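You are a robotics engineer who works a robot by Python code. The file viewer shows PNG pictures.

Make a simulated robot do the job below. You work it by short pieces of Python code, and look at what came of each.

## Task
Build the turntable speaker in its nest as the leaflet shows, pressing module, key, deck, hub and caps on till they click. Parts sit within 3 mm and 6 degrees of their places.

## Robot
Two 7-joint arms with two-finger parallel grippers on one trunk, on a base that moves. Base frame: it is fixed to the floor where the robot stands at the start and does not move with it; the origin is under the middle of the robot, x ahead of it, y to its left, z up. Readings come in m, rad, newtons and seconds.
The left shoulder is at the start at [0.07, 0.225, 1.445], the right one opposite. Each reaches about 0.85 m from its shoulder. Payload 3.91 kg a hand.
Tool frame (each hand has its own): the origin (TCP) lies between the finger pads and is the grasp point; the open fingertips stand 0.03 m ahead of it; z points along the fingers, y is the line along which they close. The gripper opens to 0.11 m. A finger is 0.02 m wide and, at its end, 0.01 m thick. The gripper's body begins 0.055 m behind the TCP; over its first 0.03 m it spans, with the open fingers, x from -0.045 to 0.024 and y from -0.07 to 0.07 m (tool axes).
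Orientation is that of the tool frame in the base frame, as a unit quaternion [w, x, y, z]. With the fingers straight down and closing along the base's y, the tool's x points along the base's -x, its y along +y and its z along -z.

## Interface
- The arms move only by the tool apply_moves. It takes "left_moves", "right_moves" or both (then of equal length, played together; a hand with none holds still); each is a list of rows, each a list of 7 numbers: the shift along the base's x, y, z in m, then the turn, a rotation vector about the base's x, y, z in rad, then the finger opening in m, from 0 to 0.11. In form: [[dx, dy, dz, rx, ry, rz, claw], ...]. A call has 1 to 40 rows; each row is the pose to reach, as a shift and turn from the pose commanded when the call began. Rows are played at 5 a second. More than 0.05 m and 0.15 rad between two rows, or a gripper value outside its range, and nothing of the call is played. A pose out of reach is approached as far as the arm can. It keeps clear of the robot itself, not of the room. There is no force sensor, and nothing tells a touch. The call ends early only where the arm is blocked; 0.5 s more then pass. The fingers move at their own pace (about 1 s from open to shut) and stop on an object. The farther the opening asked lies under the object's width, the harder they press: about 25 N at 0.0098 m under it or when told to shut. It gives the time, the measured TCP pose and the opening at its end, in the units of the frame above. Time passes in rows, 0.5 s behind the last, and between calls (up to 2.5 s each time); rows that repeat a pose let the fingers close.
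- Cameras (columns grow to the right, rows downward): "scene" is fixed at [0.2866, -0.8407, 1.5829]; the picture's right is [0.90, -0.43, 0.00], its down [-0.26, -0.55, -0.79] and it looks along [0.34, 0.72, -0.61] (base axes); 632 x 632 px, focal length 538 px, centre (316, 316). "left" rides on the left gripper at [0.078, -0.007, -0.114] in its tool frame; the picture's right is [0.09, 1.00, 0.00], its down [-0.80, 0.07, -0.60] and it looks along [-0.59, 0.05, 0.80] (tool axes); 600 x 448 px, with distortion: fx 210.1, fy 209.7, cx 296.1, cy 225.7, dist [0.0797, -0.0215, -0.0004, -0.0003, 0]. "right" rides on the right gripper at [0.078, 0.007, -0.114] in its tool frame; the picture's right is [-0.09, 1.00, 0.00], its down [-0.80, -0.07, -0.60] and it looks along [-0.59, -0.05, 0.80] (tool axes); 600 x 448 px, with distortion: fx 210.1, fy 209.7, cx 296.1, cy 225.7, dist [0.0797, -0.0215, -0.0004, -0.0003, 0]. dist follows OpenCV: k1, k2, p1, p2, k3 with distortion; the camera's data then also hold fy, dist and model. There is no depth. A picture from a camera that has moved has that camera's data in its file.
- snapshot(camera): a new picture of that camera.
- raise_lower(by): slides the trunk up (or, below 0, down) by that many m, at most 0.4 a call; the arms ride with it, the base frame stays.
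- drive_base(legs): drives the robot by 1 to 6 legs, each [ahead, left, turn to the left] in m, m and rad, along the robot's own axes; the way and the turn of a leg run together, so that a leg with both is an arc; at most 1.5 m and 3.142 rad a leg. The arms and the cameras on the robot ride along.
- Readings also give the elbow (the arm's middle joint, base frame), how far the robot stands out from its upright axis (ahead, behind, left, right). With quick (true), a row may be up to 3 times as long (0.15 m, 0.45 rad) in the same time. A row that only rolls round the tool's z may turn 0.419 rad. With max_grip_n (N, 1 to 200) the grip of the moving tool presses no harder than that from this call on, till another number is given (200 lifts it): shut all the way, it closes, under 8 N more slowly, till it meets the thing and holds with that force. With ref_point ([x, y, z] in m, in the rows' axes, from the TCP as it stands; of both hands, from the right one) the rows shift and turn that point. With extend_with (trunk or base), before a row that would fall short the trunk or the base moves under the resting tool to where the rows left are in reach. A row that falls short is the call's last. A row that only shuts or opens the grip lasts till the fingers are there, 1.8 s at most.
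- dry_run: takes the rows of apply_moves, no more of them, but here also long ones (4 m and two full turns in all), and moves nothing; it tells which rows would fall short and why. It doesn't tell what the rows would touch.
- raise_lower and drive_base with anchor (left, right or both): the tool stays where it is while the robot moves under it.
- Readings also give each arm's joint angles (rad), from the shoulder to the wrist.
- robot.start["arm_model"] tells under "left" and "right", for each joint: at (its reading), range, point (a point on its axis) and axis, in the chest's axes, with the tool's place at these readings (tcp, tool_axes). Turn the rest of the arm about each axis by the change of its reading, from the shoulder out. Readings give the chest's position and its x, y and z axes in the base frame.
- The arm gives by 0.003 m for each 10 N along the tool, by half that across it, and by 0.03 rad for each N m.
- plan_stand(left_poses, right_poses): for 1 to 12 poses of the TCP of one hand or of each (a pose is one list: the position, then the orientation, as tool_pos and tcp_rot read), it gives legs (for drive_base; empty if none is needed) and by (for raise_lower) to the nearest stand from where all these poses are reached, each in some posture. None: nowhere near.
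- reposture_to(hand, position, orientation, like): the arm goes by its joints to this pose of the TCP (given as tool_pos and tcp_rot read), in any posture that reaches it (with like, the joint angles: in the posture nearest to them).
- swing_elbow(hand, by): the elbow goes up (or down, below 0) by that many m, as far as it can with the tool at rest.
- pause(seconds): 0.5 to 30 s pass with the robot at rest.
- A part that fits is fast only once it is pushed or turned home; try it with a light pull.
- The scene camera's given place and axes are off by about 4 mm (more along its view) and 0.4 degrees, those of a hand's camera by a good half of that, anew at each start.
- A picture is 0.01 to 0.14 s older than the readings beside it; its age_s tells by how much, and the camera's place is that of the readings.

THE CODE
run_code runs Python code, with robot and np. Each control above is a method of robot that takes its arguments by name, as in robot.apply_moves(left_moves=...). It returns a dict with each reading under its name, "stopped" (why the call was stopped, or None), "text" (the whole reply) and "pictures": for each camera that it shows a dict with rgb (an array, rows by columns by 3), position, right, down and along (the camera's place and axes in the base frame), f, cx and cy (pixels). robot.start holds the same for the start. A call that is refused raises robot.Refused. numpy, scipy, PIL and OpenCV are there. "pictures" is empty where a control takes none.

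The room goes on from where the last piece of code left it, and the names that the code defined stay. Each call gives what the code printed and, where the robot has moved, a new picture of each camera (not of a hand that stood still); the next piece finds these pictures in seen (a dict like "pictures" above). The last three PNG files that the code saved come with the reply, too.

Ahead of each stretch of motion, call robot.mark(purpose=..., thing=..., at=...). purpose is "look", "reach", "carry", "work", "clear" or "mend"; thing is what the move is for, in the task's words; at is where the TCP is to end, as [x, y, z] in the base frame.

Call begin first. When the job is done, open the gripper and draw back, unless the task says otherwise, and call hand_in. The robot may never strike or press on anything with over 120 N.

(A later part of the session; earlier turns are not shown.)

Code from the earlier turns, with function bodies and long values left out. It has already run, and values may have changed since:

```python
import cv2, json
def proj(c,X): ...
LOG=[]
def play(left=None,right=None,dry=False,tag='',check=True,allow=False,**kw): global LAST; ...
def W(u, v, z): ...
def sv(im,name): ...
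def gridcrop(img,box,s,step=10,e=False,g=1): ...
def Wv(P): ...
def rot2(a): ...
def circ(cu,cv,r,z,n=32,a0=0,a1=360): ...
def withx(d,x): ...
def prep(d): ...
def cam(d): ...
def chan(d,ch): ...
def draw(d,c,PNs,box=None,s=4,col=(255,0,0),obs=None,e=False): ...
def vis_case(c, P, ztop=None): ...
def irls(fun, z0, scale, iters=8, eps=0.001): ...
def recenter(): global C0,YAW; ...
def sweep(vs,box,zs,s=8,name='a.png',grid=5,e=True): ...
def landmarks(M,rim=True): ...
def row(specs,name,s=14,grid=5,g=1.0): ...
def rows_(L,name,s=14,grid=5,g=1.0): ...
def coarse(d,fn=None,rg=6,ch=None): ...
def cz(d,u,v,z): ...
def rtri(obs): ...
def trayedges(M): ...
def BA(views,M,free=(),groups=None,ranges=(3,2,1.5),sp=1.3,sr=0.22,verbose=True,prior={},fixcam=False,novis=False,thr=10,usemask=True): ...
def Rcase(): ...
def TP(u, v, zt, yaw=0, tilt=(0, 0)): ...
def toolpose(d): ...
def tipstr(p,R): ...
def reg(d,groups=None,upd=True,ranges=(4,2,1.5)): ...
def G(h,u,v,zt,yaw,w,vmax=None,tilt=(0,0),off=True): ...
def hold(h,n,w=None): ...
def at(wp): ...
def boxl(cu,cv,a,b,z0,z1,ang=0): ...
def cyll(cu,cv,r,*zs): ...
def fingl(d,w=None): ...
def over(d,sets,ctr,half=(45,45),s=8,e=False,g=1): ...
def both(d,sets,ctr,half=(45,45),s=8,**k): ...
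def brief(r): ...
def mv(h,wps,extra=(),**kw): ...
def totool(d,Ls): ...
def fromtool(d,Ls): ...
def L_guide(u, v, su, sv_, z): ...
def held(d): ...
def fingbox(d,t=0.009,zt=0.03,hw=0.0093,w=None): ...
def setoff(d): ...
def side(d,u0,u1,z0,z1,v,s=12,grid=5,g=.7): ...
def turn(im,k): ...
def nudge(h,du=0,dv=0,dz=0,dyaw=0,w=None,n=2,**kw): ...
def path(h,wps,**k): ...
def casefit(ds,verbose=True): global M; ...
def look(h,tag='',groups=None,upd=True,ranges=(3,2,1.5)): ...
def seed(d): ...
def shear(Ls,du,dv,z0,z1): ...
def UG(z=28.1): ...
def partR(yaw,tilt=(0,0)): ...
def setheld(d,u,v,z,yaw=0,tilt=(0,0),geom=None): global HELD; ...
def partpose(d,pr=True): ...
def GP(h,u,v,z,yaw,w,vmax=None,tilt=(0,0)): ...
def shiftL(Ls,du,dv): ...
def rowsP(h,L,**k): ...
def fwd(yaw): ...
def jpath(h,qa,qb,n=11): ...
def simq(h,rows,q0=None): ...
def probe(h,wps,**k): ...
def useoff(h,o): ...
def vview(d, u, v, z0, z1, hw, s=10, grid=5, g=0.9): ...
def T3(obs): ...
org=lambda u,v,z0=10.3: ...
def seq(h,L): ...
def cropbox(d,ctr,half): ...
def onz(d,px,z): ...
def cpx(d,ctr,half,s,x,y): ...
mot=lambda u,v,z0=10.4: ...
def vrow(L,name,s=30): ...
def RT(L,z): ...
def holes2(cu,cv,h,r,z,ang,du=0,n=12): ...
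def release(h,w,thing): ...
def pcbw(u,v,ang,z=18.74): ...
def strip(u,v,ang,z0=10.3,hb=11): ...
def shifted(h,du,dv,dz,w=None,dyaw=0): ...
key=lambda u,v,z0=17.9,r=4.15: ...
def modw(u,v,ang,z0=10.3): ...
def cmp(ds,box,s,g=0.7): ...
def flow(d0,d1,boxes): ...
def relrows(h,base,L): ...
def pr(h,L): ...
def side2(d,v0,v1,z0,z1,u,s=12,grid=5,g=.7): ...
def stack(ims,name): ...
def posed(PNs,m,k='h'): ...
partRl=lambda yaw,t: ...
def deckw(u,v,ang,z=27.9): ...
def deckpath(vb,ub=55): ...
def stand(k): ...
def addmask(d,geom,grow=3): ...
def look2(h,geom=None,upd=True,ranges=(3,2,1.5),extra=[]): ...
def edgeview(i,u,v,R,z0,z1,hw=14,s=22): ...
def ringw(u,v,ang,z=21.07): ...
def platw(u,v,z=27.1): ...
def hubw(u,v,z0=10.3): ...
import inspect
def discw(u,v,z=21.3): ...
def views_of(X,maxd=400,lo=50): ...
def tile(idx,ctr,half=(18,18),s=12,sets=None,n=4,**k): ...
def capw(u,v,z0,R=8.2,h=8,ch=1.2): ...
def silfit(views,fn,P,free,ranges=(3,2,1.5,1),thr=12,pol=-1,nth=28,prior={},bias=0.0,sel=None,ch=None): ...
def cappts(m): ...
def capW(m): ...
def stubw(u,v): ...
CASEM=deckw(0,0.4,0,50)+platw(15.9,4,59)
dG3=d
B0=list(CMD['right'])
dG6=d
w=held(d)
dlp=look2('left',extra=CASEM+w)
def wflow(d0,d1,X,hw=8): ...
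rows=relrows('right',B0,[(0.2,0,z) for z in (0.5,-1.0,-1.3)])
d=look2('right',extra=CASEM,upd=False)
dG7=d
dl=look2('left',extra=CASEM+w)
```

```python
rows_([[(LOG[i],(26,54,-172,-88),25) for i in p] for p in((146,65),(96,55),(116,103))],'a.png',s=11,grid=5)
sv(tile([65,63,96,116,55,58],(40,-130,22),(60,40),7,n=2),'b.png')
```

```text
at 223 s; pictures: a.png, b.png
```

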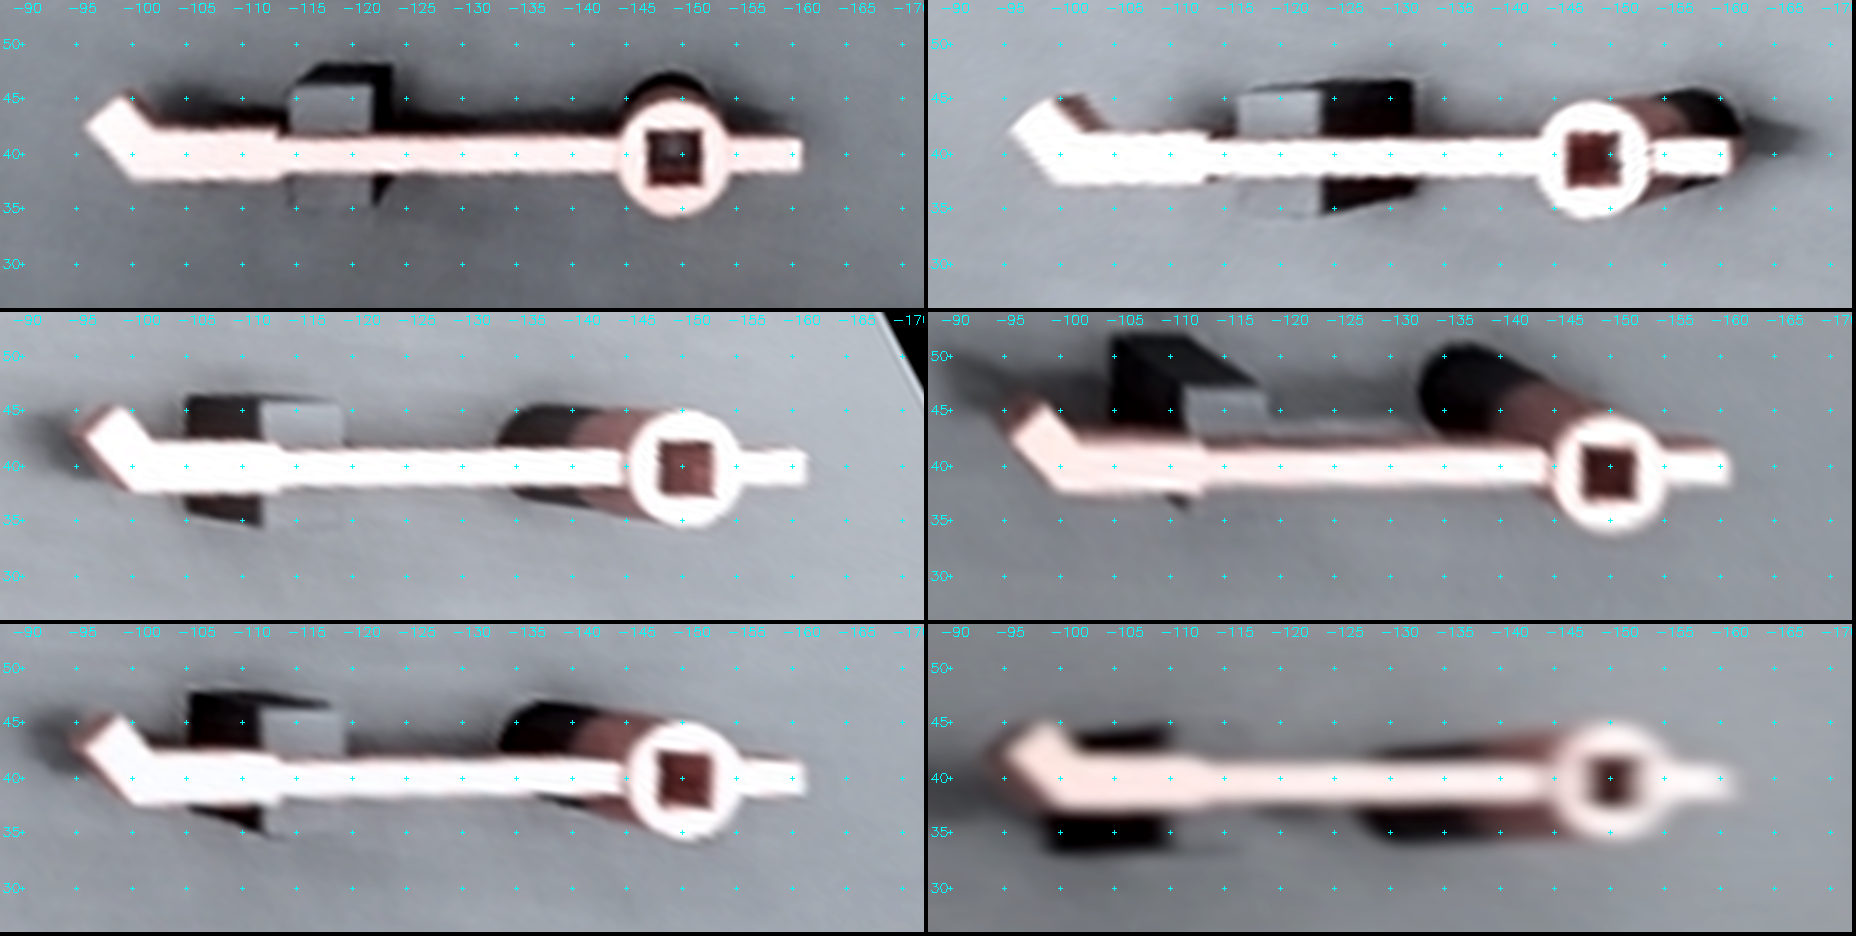

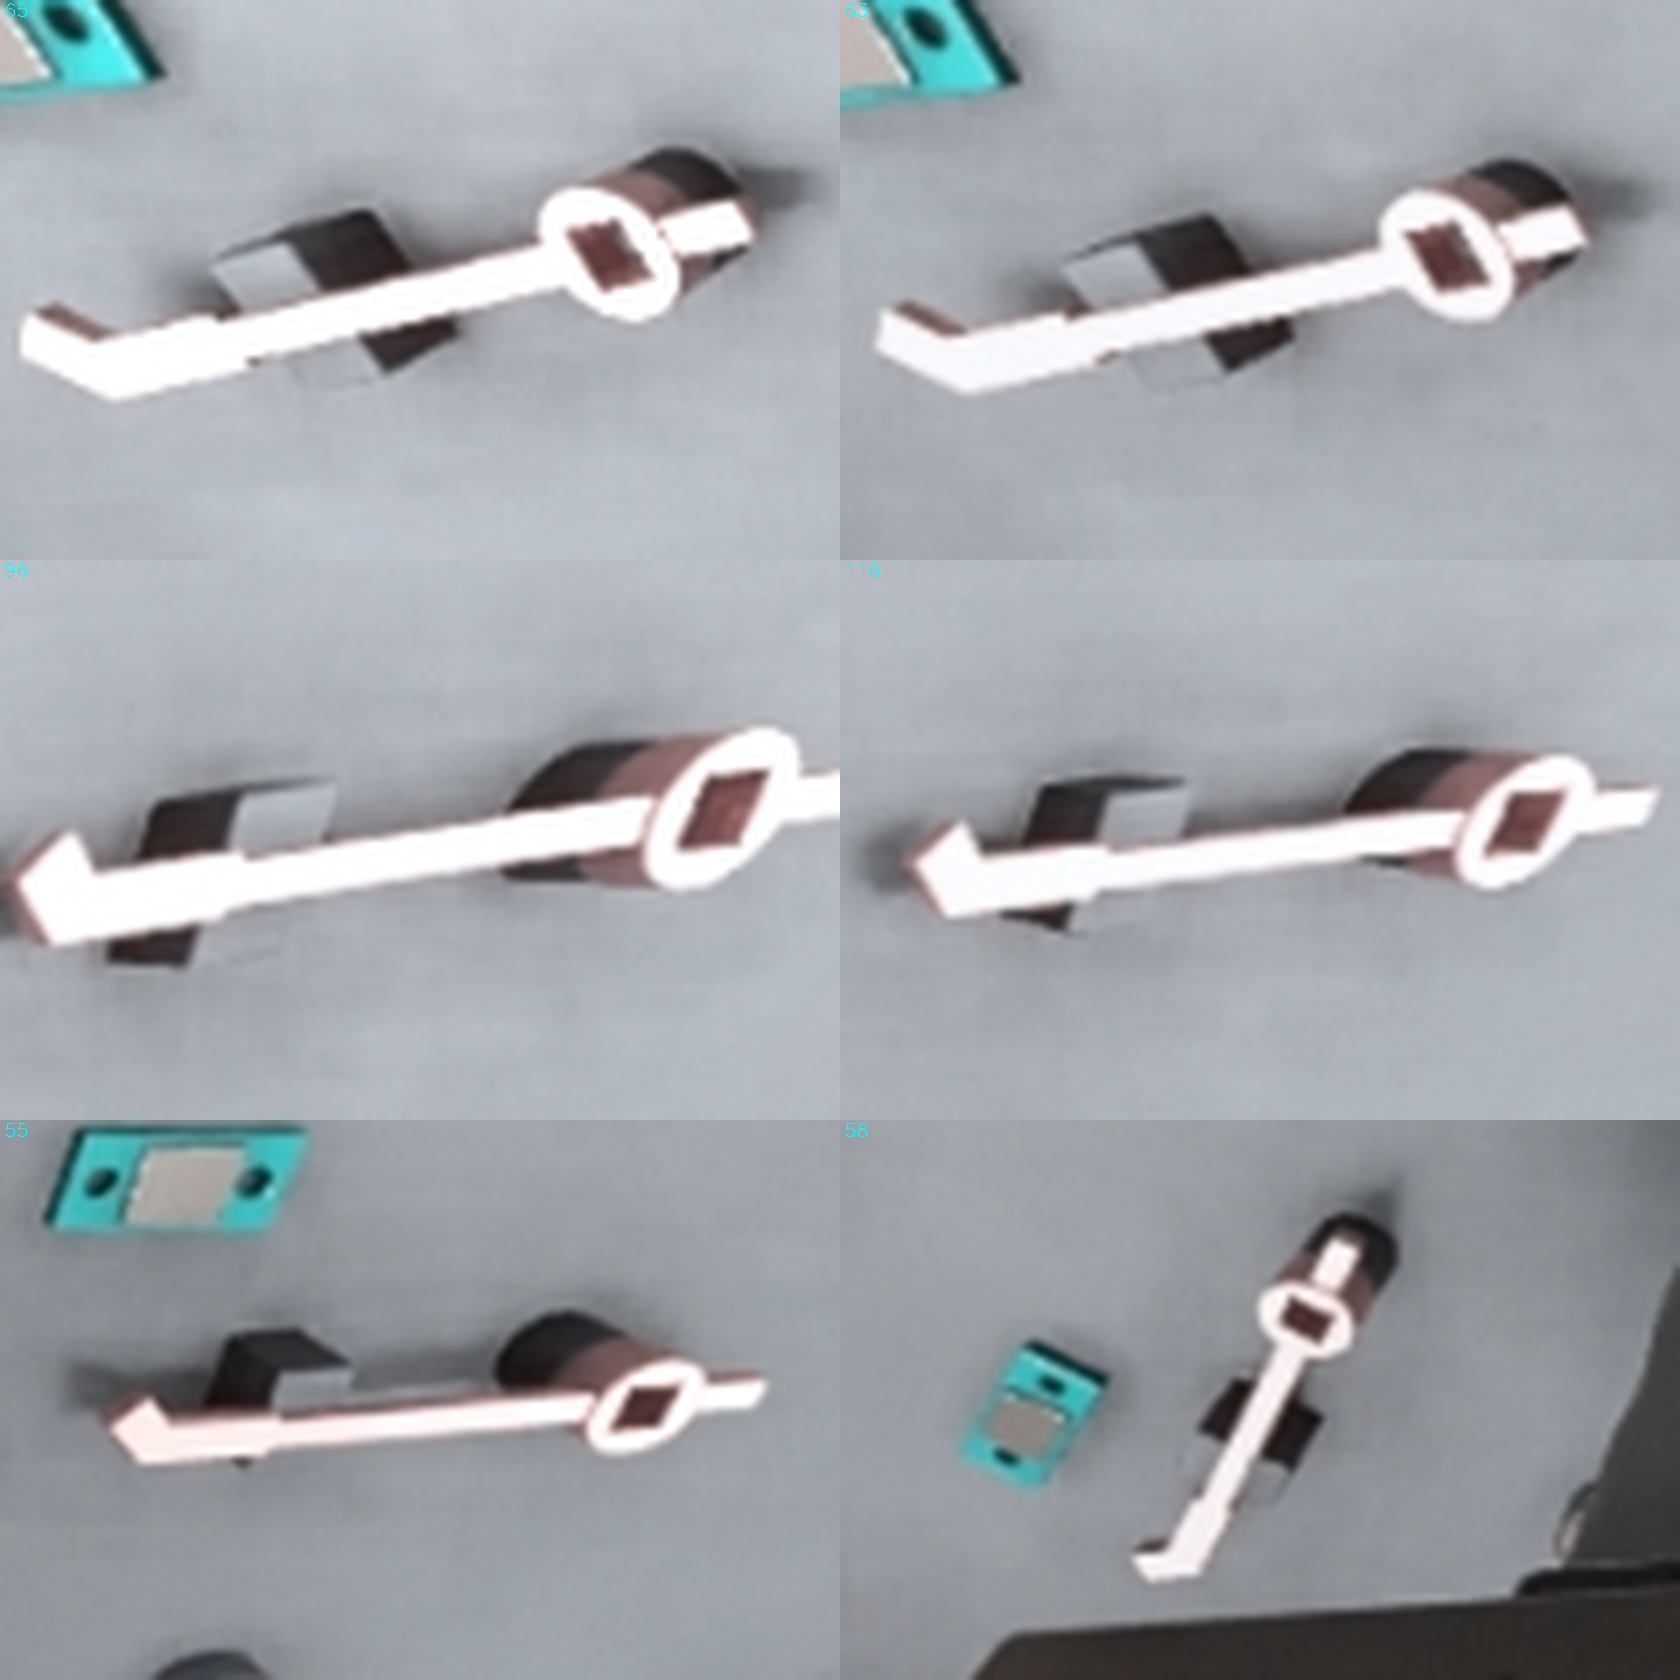

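```python
def armw(u,v,zt,ang=0,hr=7.0,db=1.1,tb=3.0):
    """pivot (u,v), ring top zt; ang=0: head toward +v; positive ang turns counter-clockwise seen from above"""
    Rm=rot2(ang);L=cyll(u,v,5.0,zt,zt-hr)
    def P(pts,z): q=np.array(pts,float)@Rm.T+[u,v];return Wv(np.c_[q,np.full(len(q),z)])
    L.append(P([(-2.6,-2.6),(2.6,-2.6),(2.6,2.6),(-2.6,2.6),(-2.6,-2.6)],zt))
    o=[(1.5,4.8),(1.5,36),(2.25,36),(2.25,47.5),(5.3,50.6),(2.5,53.6),(-2.25,49),(-2.25,36),(-1.5,36),(-1.5,4.8)]
    t=[(1.5,-4.8),(1.5,-11.6),(-1.5,-11.6),(-1.5,-4.8)]
    for z in(zt-db,zt-db-tb): L+=[P(o,z),P(t,z)]
    return L
print(rot2(10))
idx=[146,144,65,63,96,116,55,153]
ringpts=lambda m:circ(m['u'],m['v'],m['R'],m['z'],72)[0]
PA=silfit([LOG[i] for i in idx],ringpts,dict(u=39.9,v=-149.3,R=5,z=26.1),['u','v','R','z'],ranges=(2,1.5,1),pol=1,thr=25,sel=lambda d,X,N:np.abs(X[:,0]-39.9)>2.3)
sv(tile([146,65,96,116,55,58],(40,-130,22),(60,40),7,[armw(PA['u'],PA['v'],PA['z'])],n=2),'b.png')
sv(tile([146,65,96,116,55,58,153,63],(40,-149,21),(22,22),10,[armw(PA['u'],PA['v'],PA['z'])],n=4),'a.png')
```

```text
[[ 0.98480775 -0.17364818]
 [ 0.17364818  0.98480775]]
u=39.86(0.04) v=-149.31(0.05) R=5.20(0.03) z=26.10(0.08) n [21, 21, 22, 22, 23, 22, 21, 22] med 0.13
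at 223 s; pictures: b.png, a.png
```

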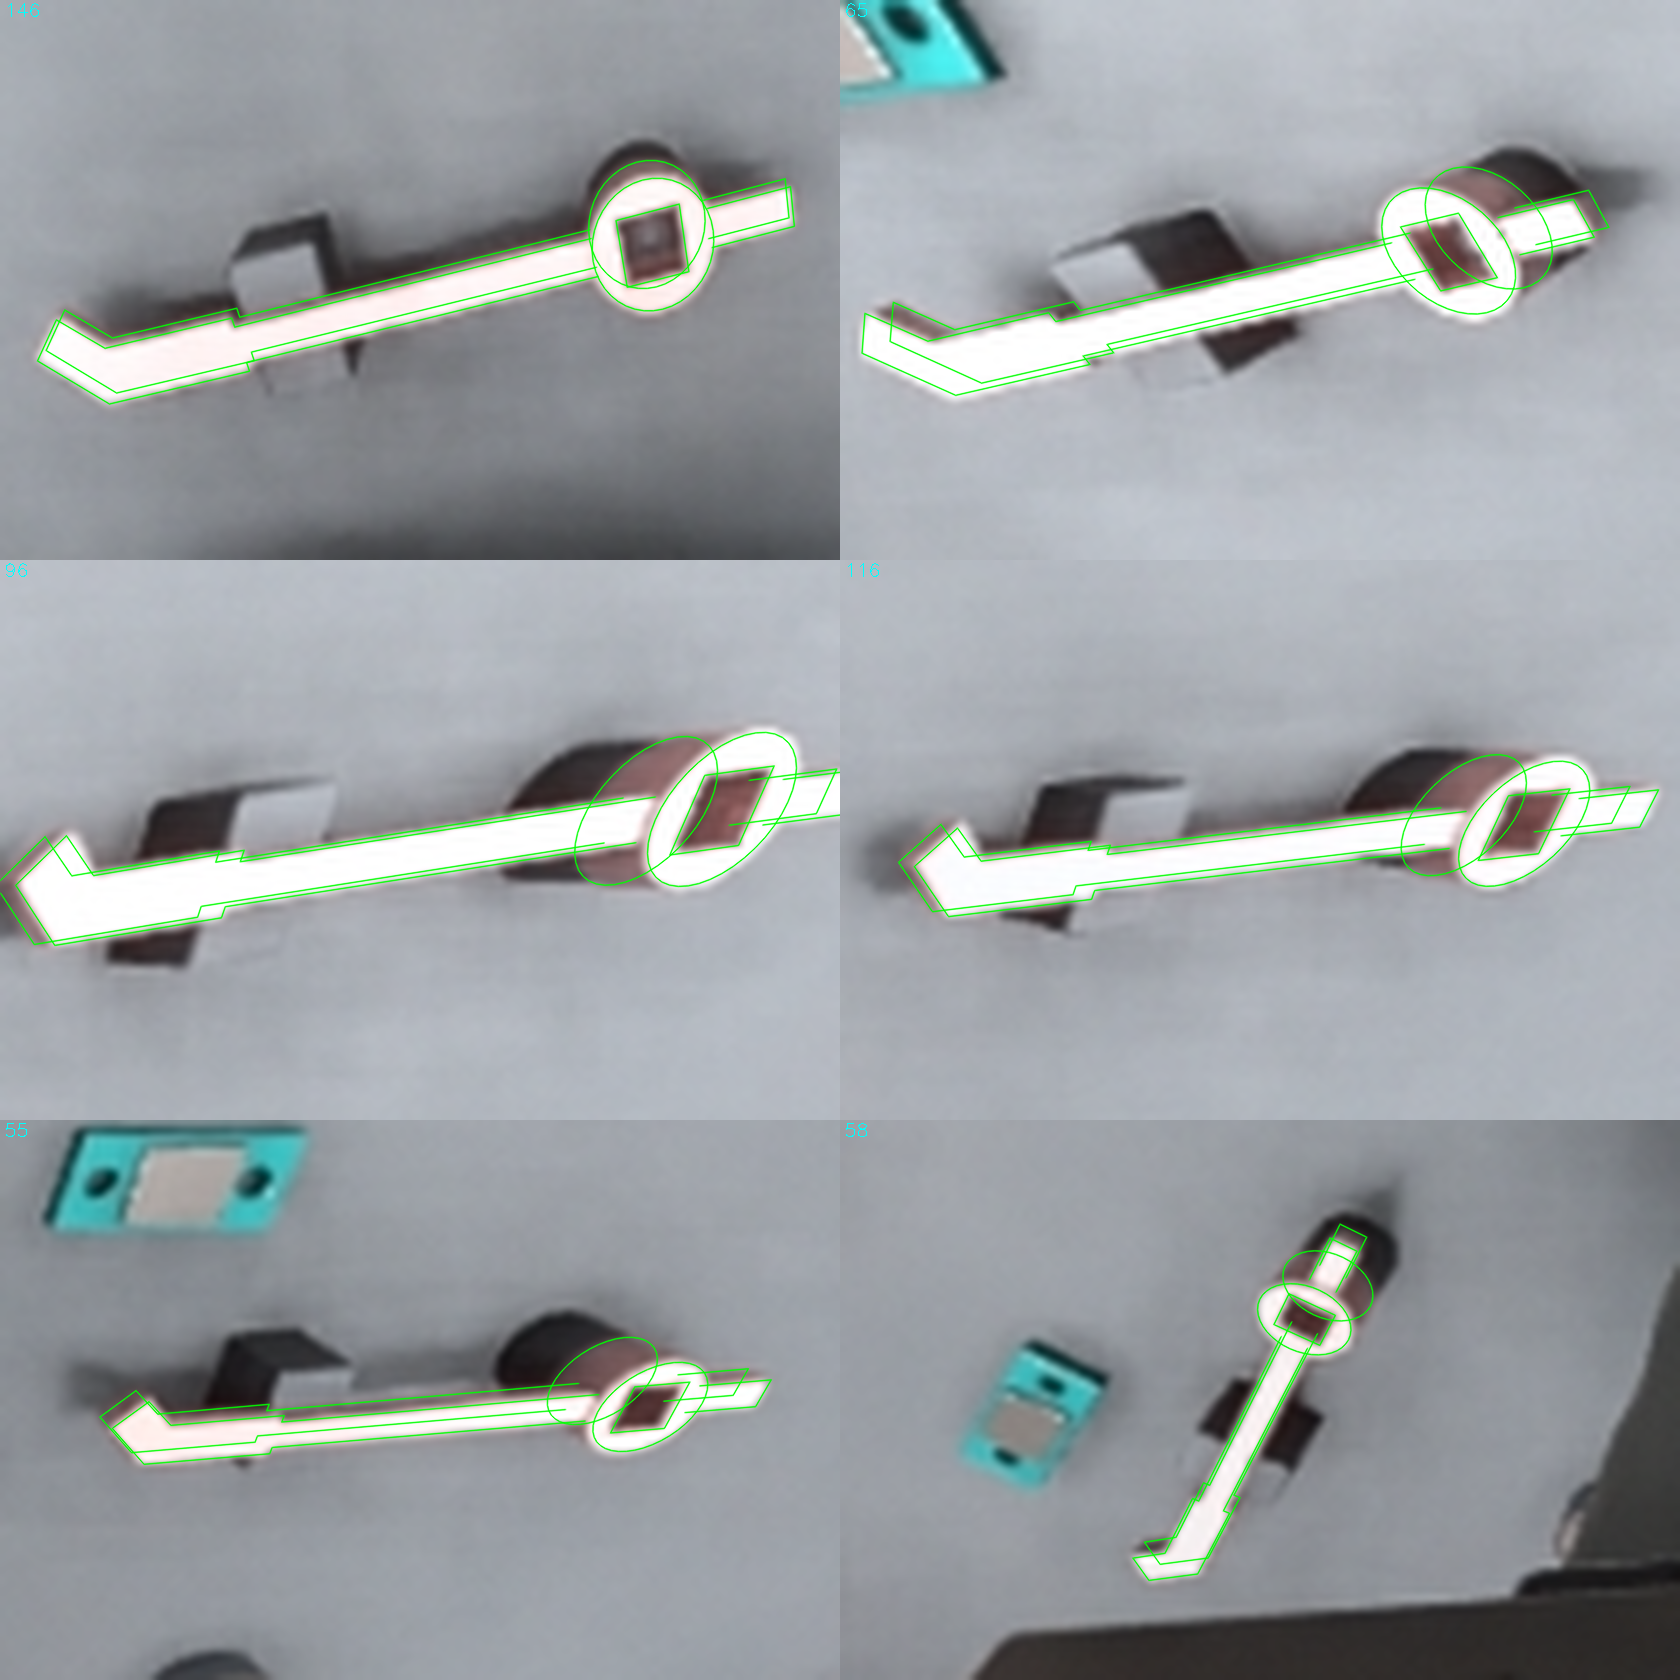

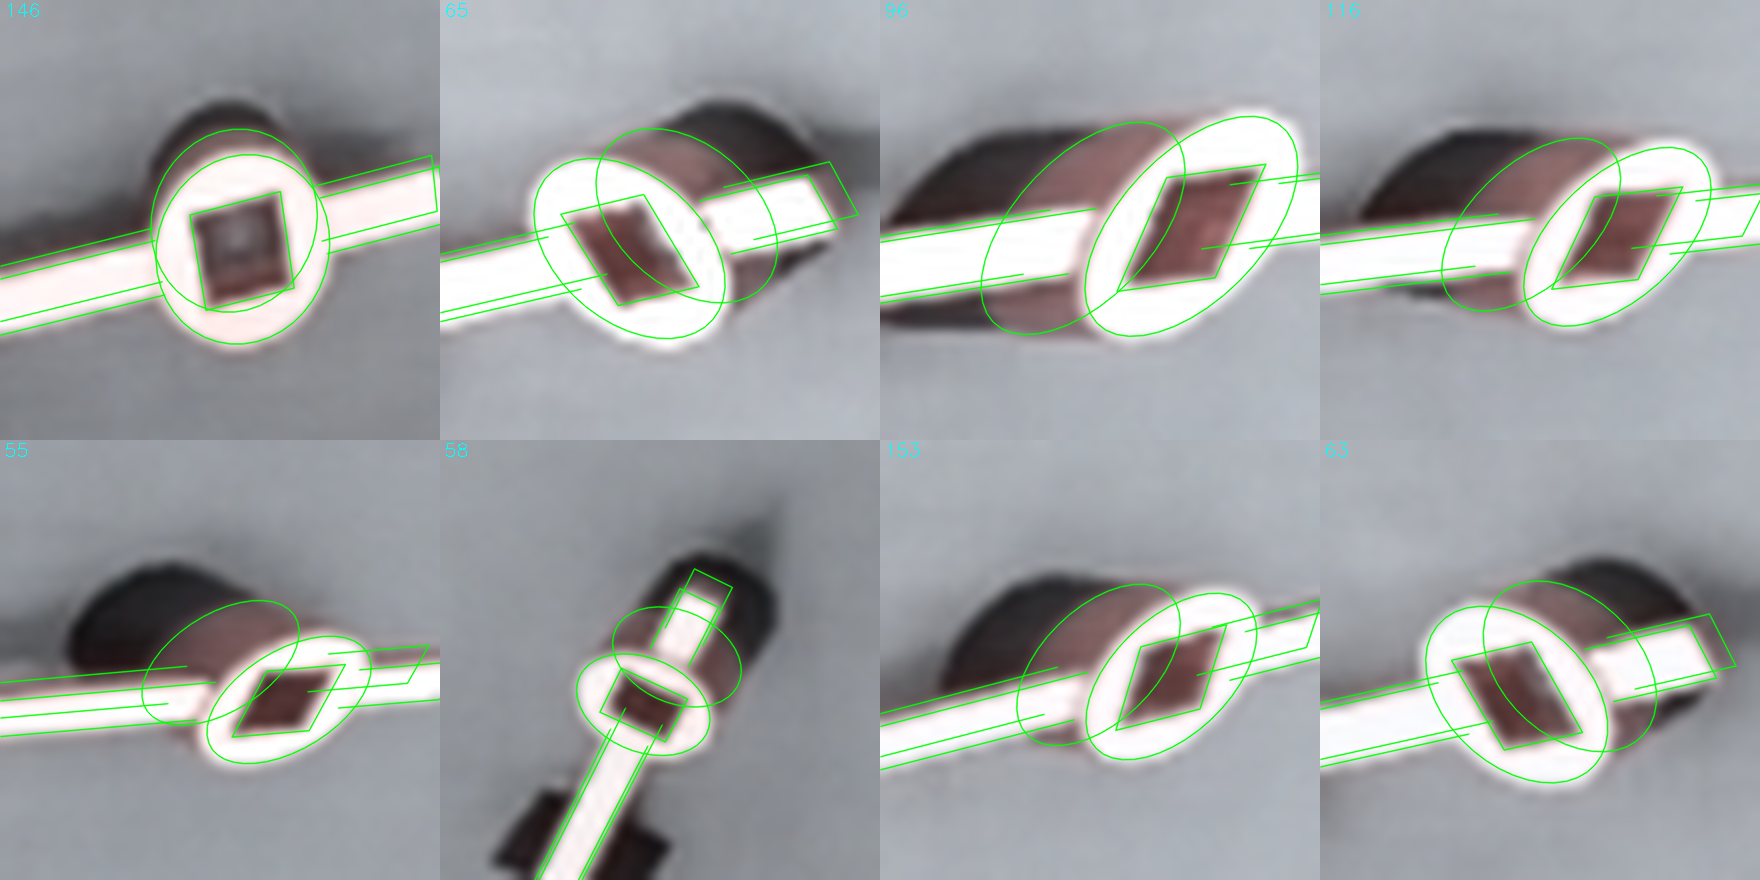

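```python
for o in views_of((-28.7,-30,60),330,lo=105): print(o,end=' ')
print()
for o in views_of((149.13-28.6,-2.73-30.3,38),260,lo=20):
    if o[0]<108: print(o,end=' ')
sv(tile([111,113,116,133,135,149,150,151,138,145,152,154],(-28.7,-30,60),(14,14),15,e=True,g=1.5),'a.png')
```

```text
(105, 'l', 177, 64, 49, (360, 230)) (106, 'l', 176, 64, 49, (360, 231)) (109, 'r', 184, 13, 55, (333, 214)) (111, 'r', 173, 12, 53, (335, 222)) (113, 'r', 169, 13, 52, (337, 227)) (114, 'r', 168, 13, 51, (337, 228)) (115, 'r', 168, 13, 51, (337, 228)) (116, 'r', 168, 13, 51, (338, 228)) (130, 'r', 195, 6, 51, (343, 229)) (131, 'l', 320, 64, 31, (518, 249)) (133, 'r', 185, 7, 48, (346, 238)) (134, 'l', 320, 64, 31, (518, 249)) (135, 'r', 185, 7, 47, (347, 239)) (138, 'l', 319, 64, 31, (517, 249)) (140, 'l', 320, 64, 31, (518, 249)) (143, 'l', 320, 64, 31, (518, 249)) (145, 'l', 319, 64, 31, (518, 249)) (147, 'r', 197, 7, 51, (344, 227)) (148, 'l', 319, 64, 31, (518, 248)) (149, 'r', 193, 7, 50, (345, 231)) (150, 'r', 192, 7, 49, (345, 234)) (151, 'r', 193, 7, 50, (344, 231)) (152, 'l', 320, 64, 31, (518, 249)) (154, 'l', 320, 64, 31, (518, 249)) 
(34, 'l', 259, 146, 37, (469, 236)) (53, 'r', 185, 99, 81, (337, 48)) (54, 'r', 158, 90, 81, (339, 57)) (55, 'r', 144, 88, 79, (346, 55)) (57, 'l', 229, 141, 38, (444, 243)) (59, 'l', 224, 141, 38, (446, 244)) (60, 'l', 223, 141, 37, (448, 244)) (61, 'l', 223, 141, 37, (449, 245)) (66, 'l', 180, 117, 59, (447, 88)) (67, 'l', 168, 117, 57, (461, 88)) (72, 'l', 223, 94, 37, (488, 222)) (74, 'l', 219, 93, 36, (490, 229)) (76, 'l', 220, 93, 36, (492, 226)) (78, 'l', 223, 93, 37, (488, 222)) (79, 'l', 201, 136, 53, (526, 11)) (80, 'l', 193, 136, 51, (540, 10)) (82, 'r', 238, -161, 42, (91, 174)) (84, 'r', 237, -160, 41, (87, 180)) (85, 'r', 234, -161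, 40, (81, 180)) (86, 'r', 153, -73, 55, (161, 154)) (87, 'r', 146, -72, 52, (155, 159)) (88, 'r', 147, -73, 52, (154, 159)) (99, 'l', 219, 132, 48, (556, 34)) (100, 'r', 175, 12, 53, (335, 221)) (101, 'l', 215, 132, 47, (566, 32)) (102, 'r', 167, 12, 51, (336, 229)) (103, 'l', 212, 132, 46, (571, 33)) (104, 'r', 167, 13, 52, (337, 227)) (105, 'l', 214, 132, 47, (569, 31)) (106, 'l', 212, 132, 46, (573, 30)) (107, 'r', 168, 12, 51, (337, 227))
at 223 s; pictures: a.png
```

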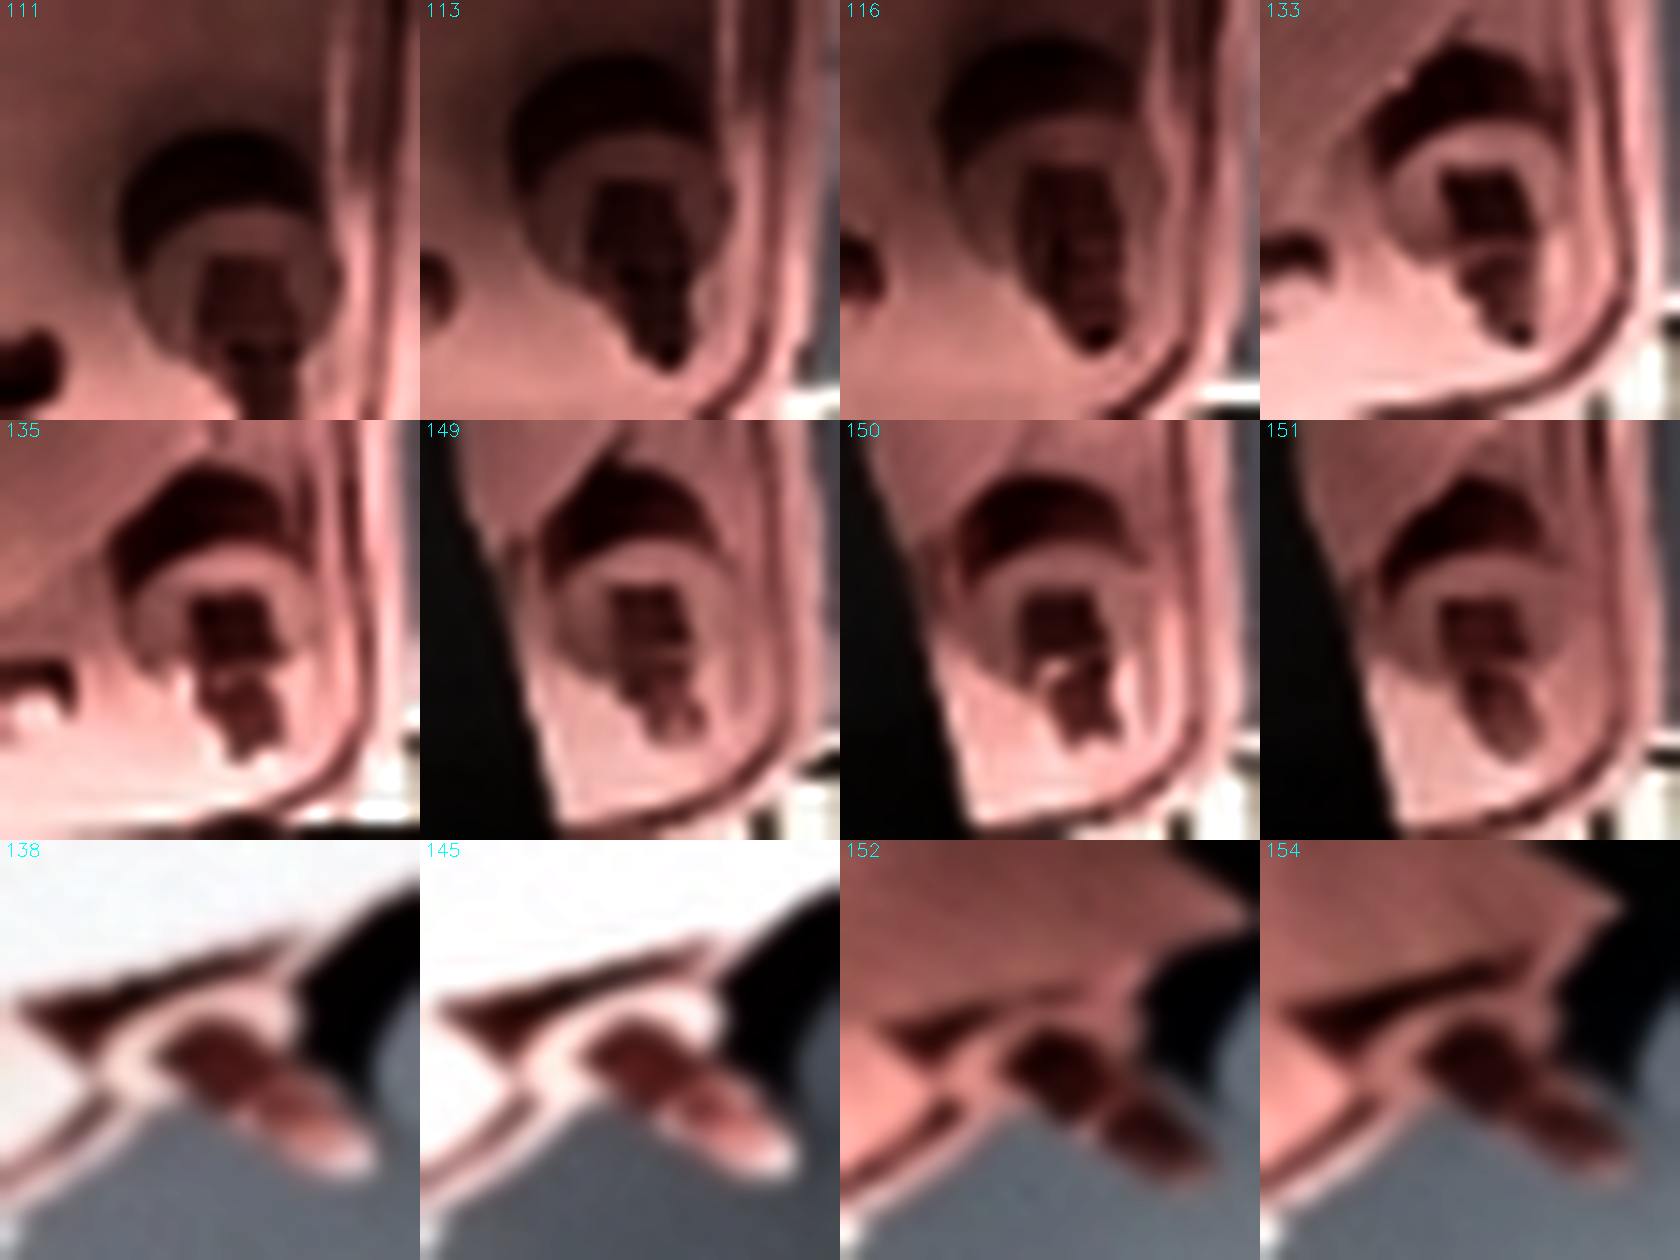

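```python
sv(tile([53,54,55,66,67,86,87,88,79,80,103,106],(120.5,-33,39),(22,22),10,e=True,g=1.3),'a.png')
rows_([[(LOG[i],(110,131,-43.5,-22.5),z) for i in (53,54,55,67,87)] for z in (34,41)],'b.png',s=17,grid=5,g=1.3)
```

```text
at 223 s; pictures: a.png, b.png
```

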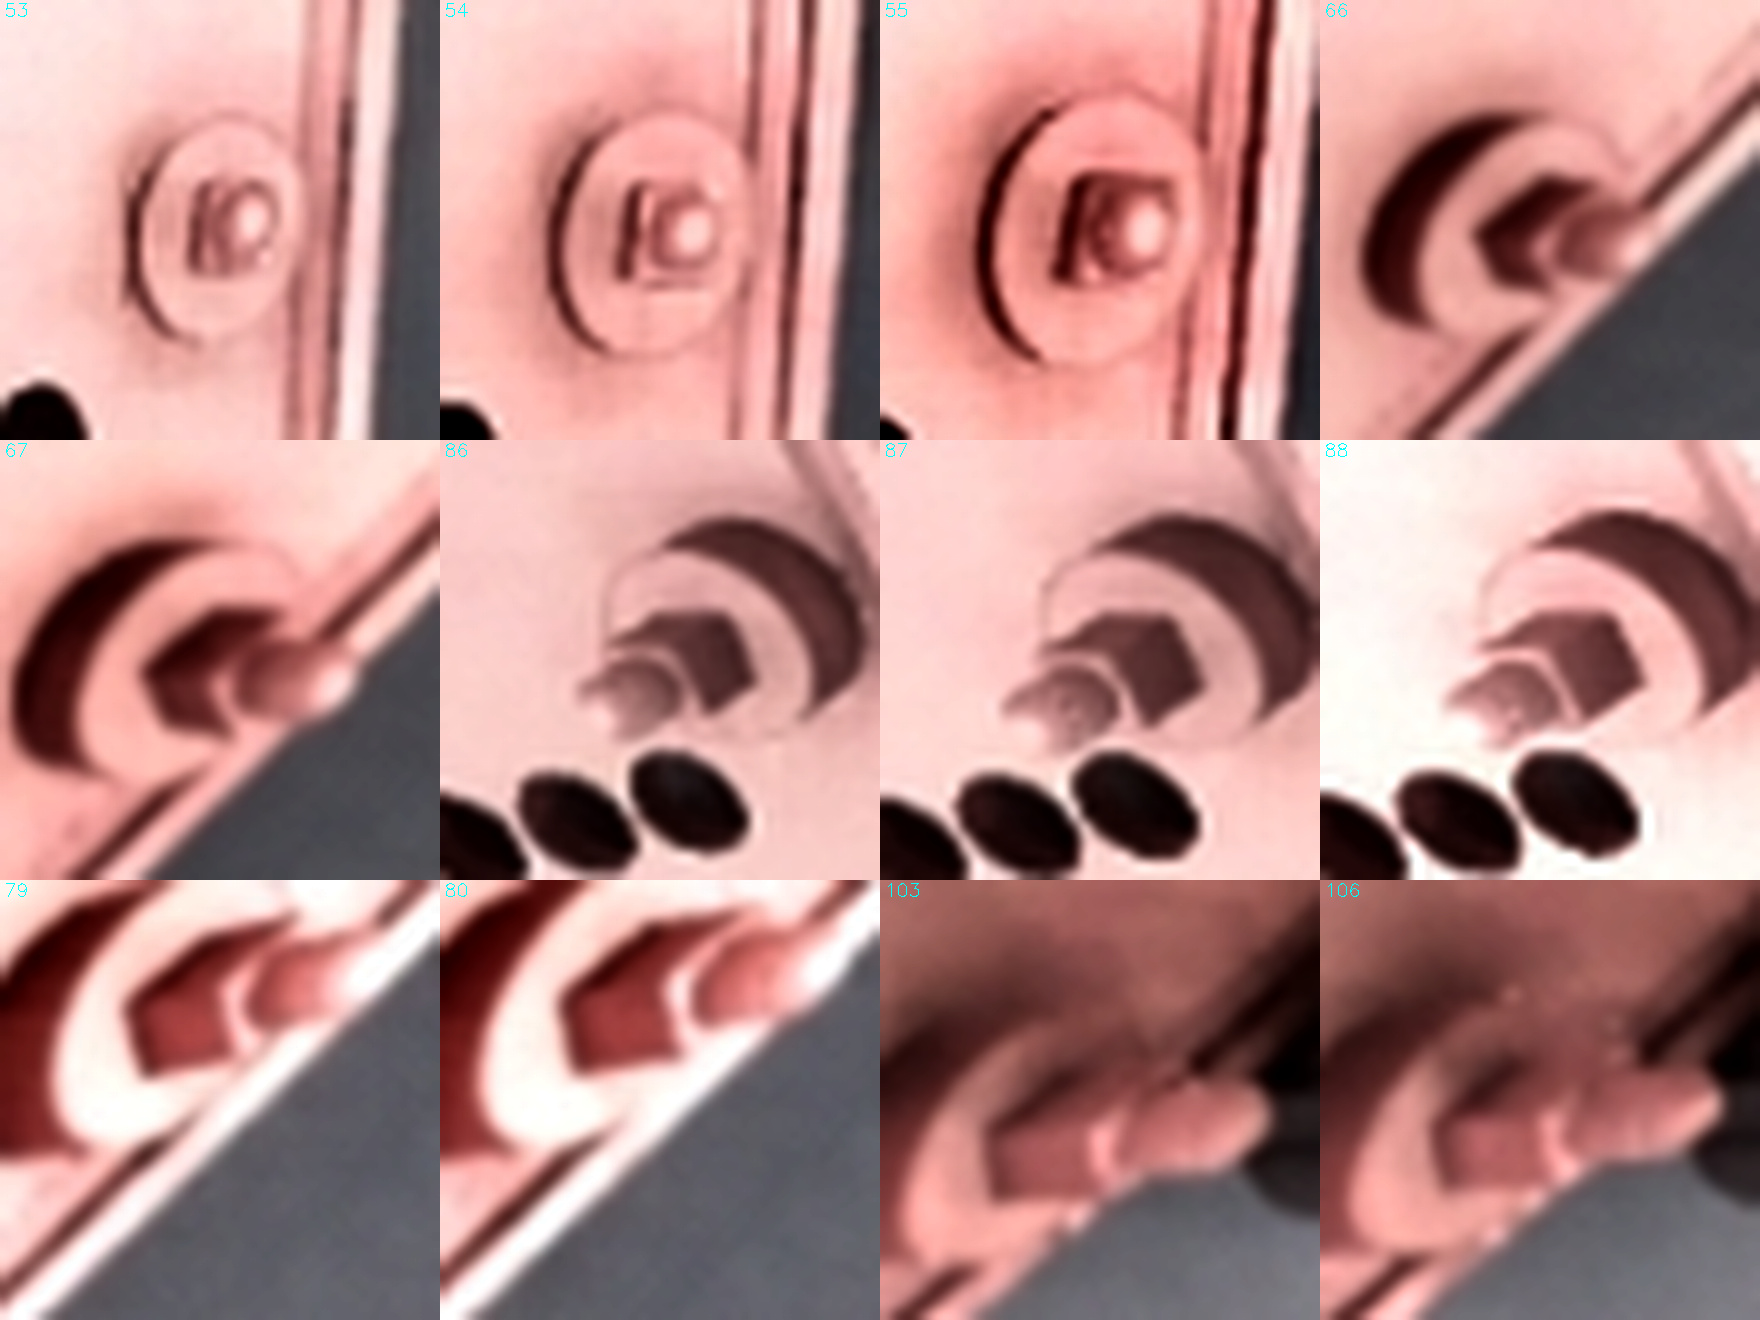

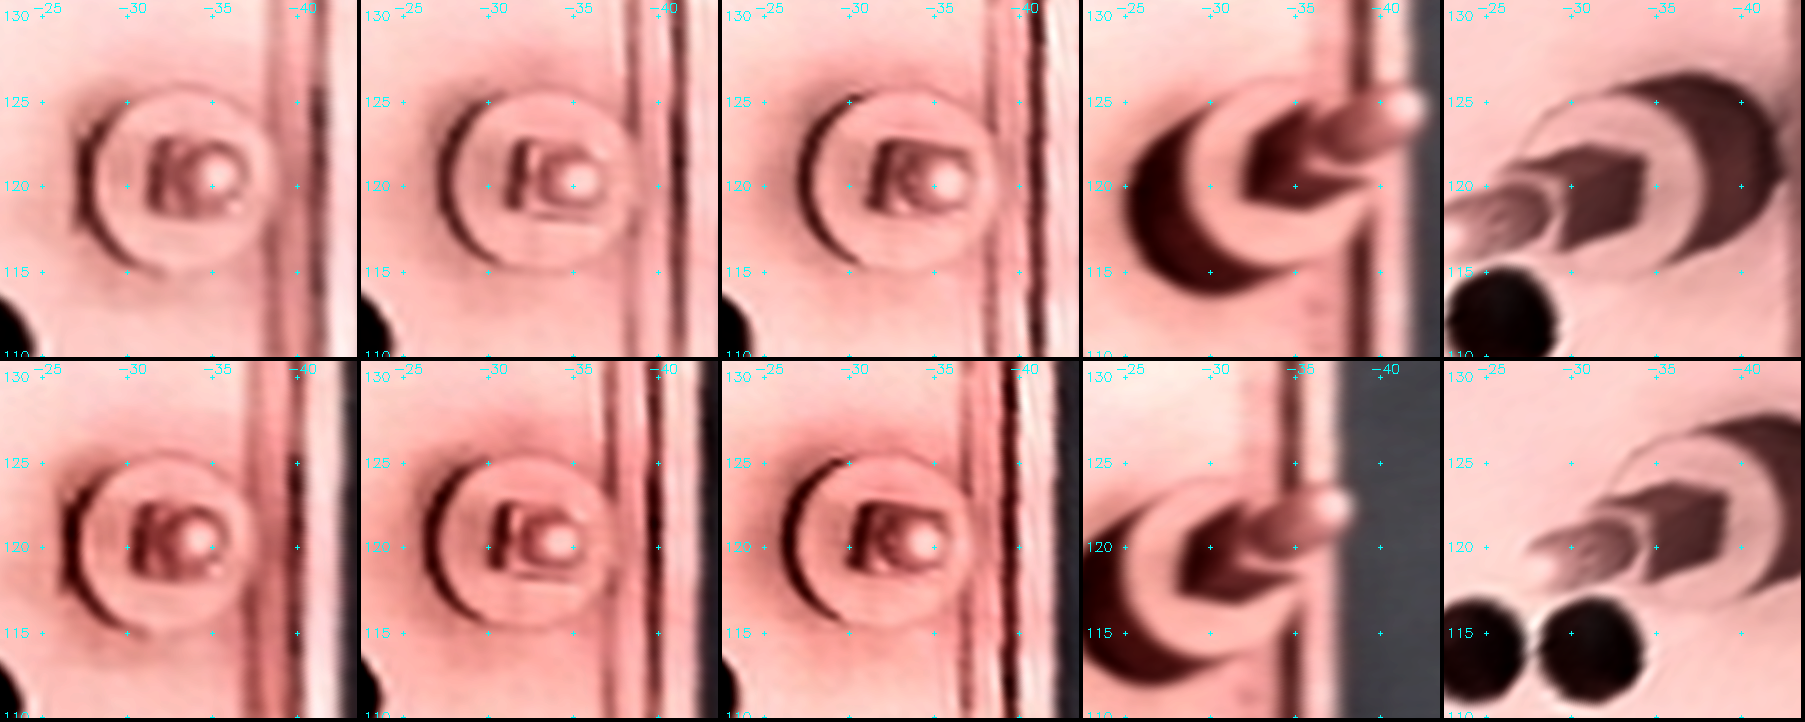

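```python
def postw(u,v,zd,ang=-11,hb=7.2,hs=7,a=2.05,hp=4,ht=7.3,rp=1.9,rt=.9):
    return cyll(u,v,5,zd,zd+hb)+boxl(u,v,a,a,zd+hb,zd+hb+hs,ang)+cyll(u,v,rp,zd+hb+hs,zd+hb+hs+hp)+cyll(u,v,rt,zd+hb+hs+ht)
pw=postw(120.45,-33.25,27.9)
sv(tile([54,55,66,67,86,88,79,80],(120.5,-33,40),(22,22),10,[pw],e=True,g=1.3),'a.png')
rows_([[(LOG[i],(114,127,-40,-27),35.1) for i in (54,55,67,80)],[(LOG[i],(114,127,-40,-27),35.1) for i in (79,86,87,88)]],'b.png',s=34,grid=2,g=1.3)
```

```text
at 223 s; pictures: a.png, b.png
```

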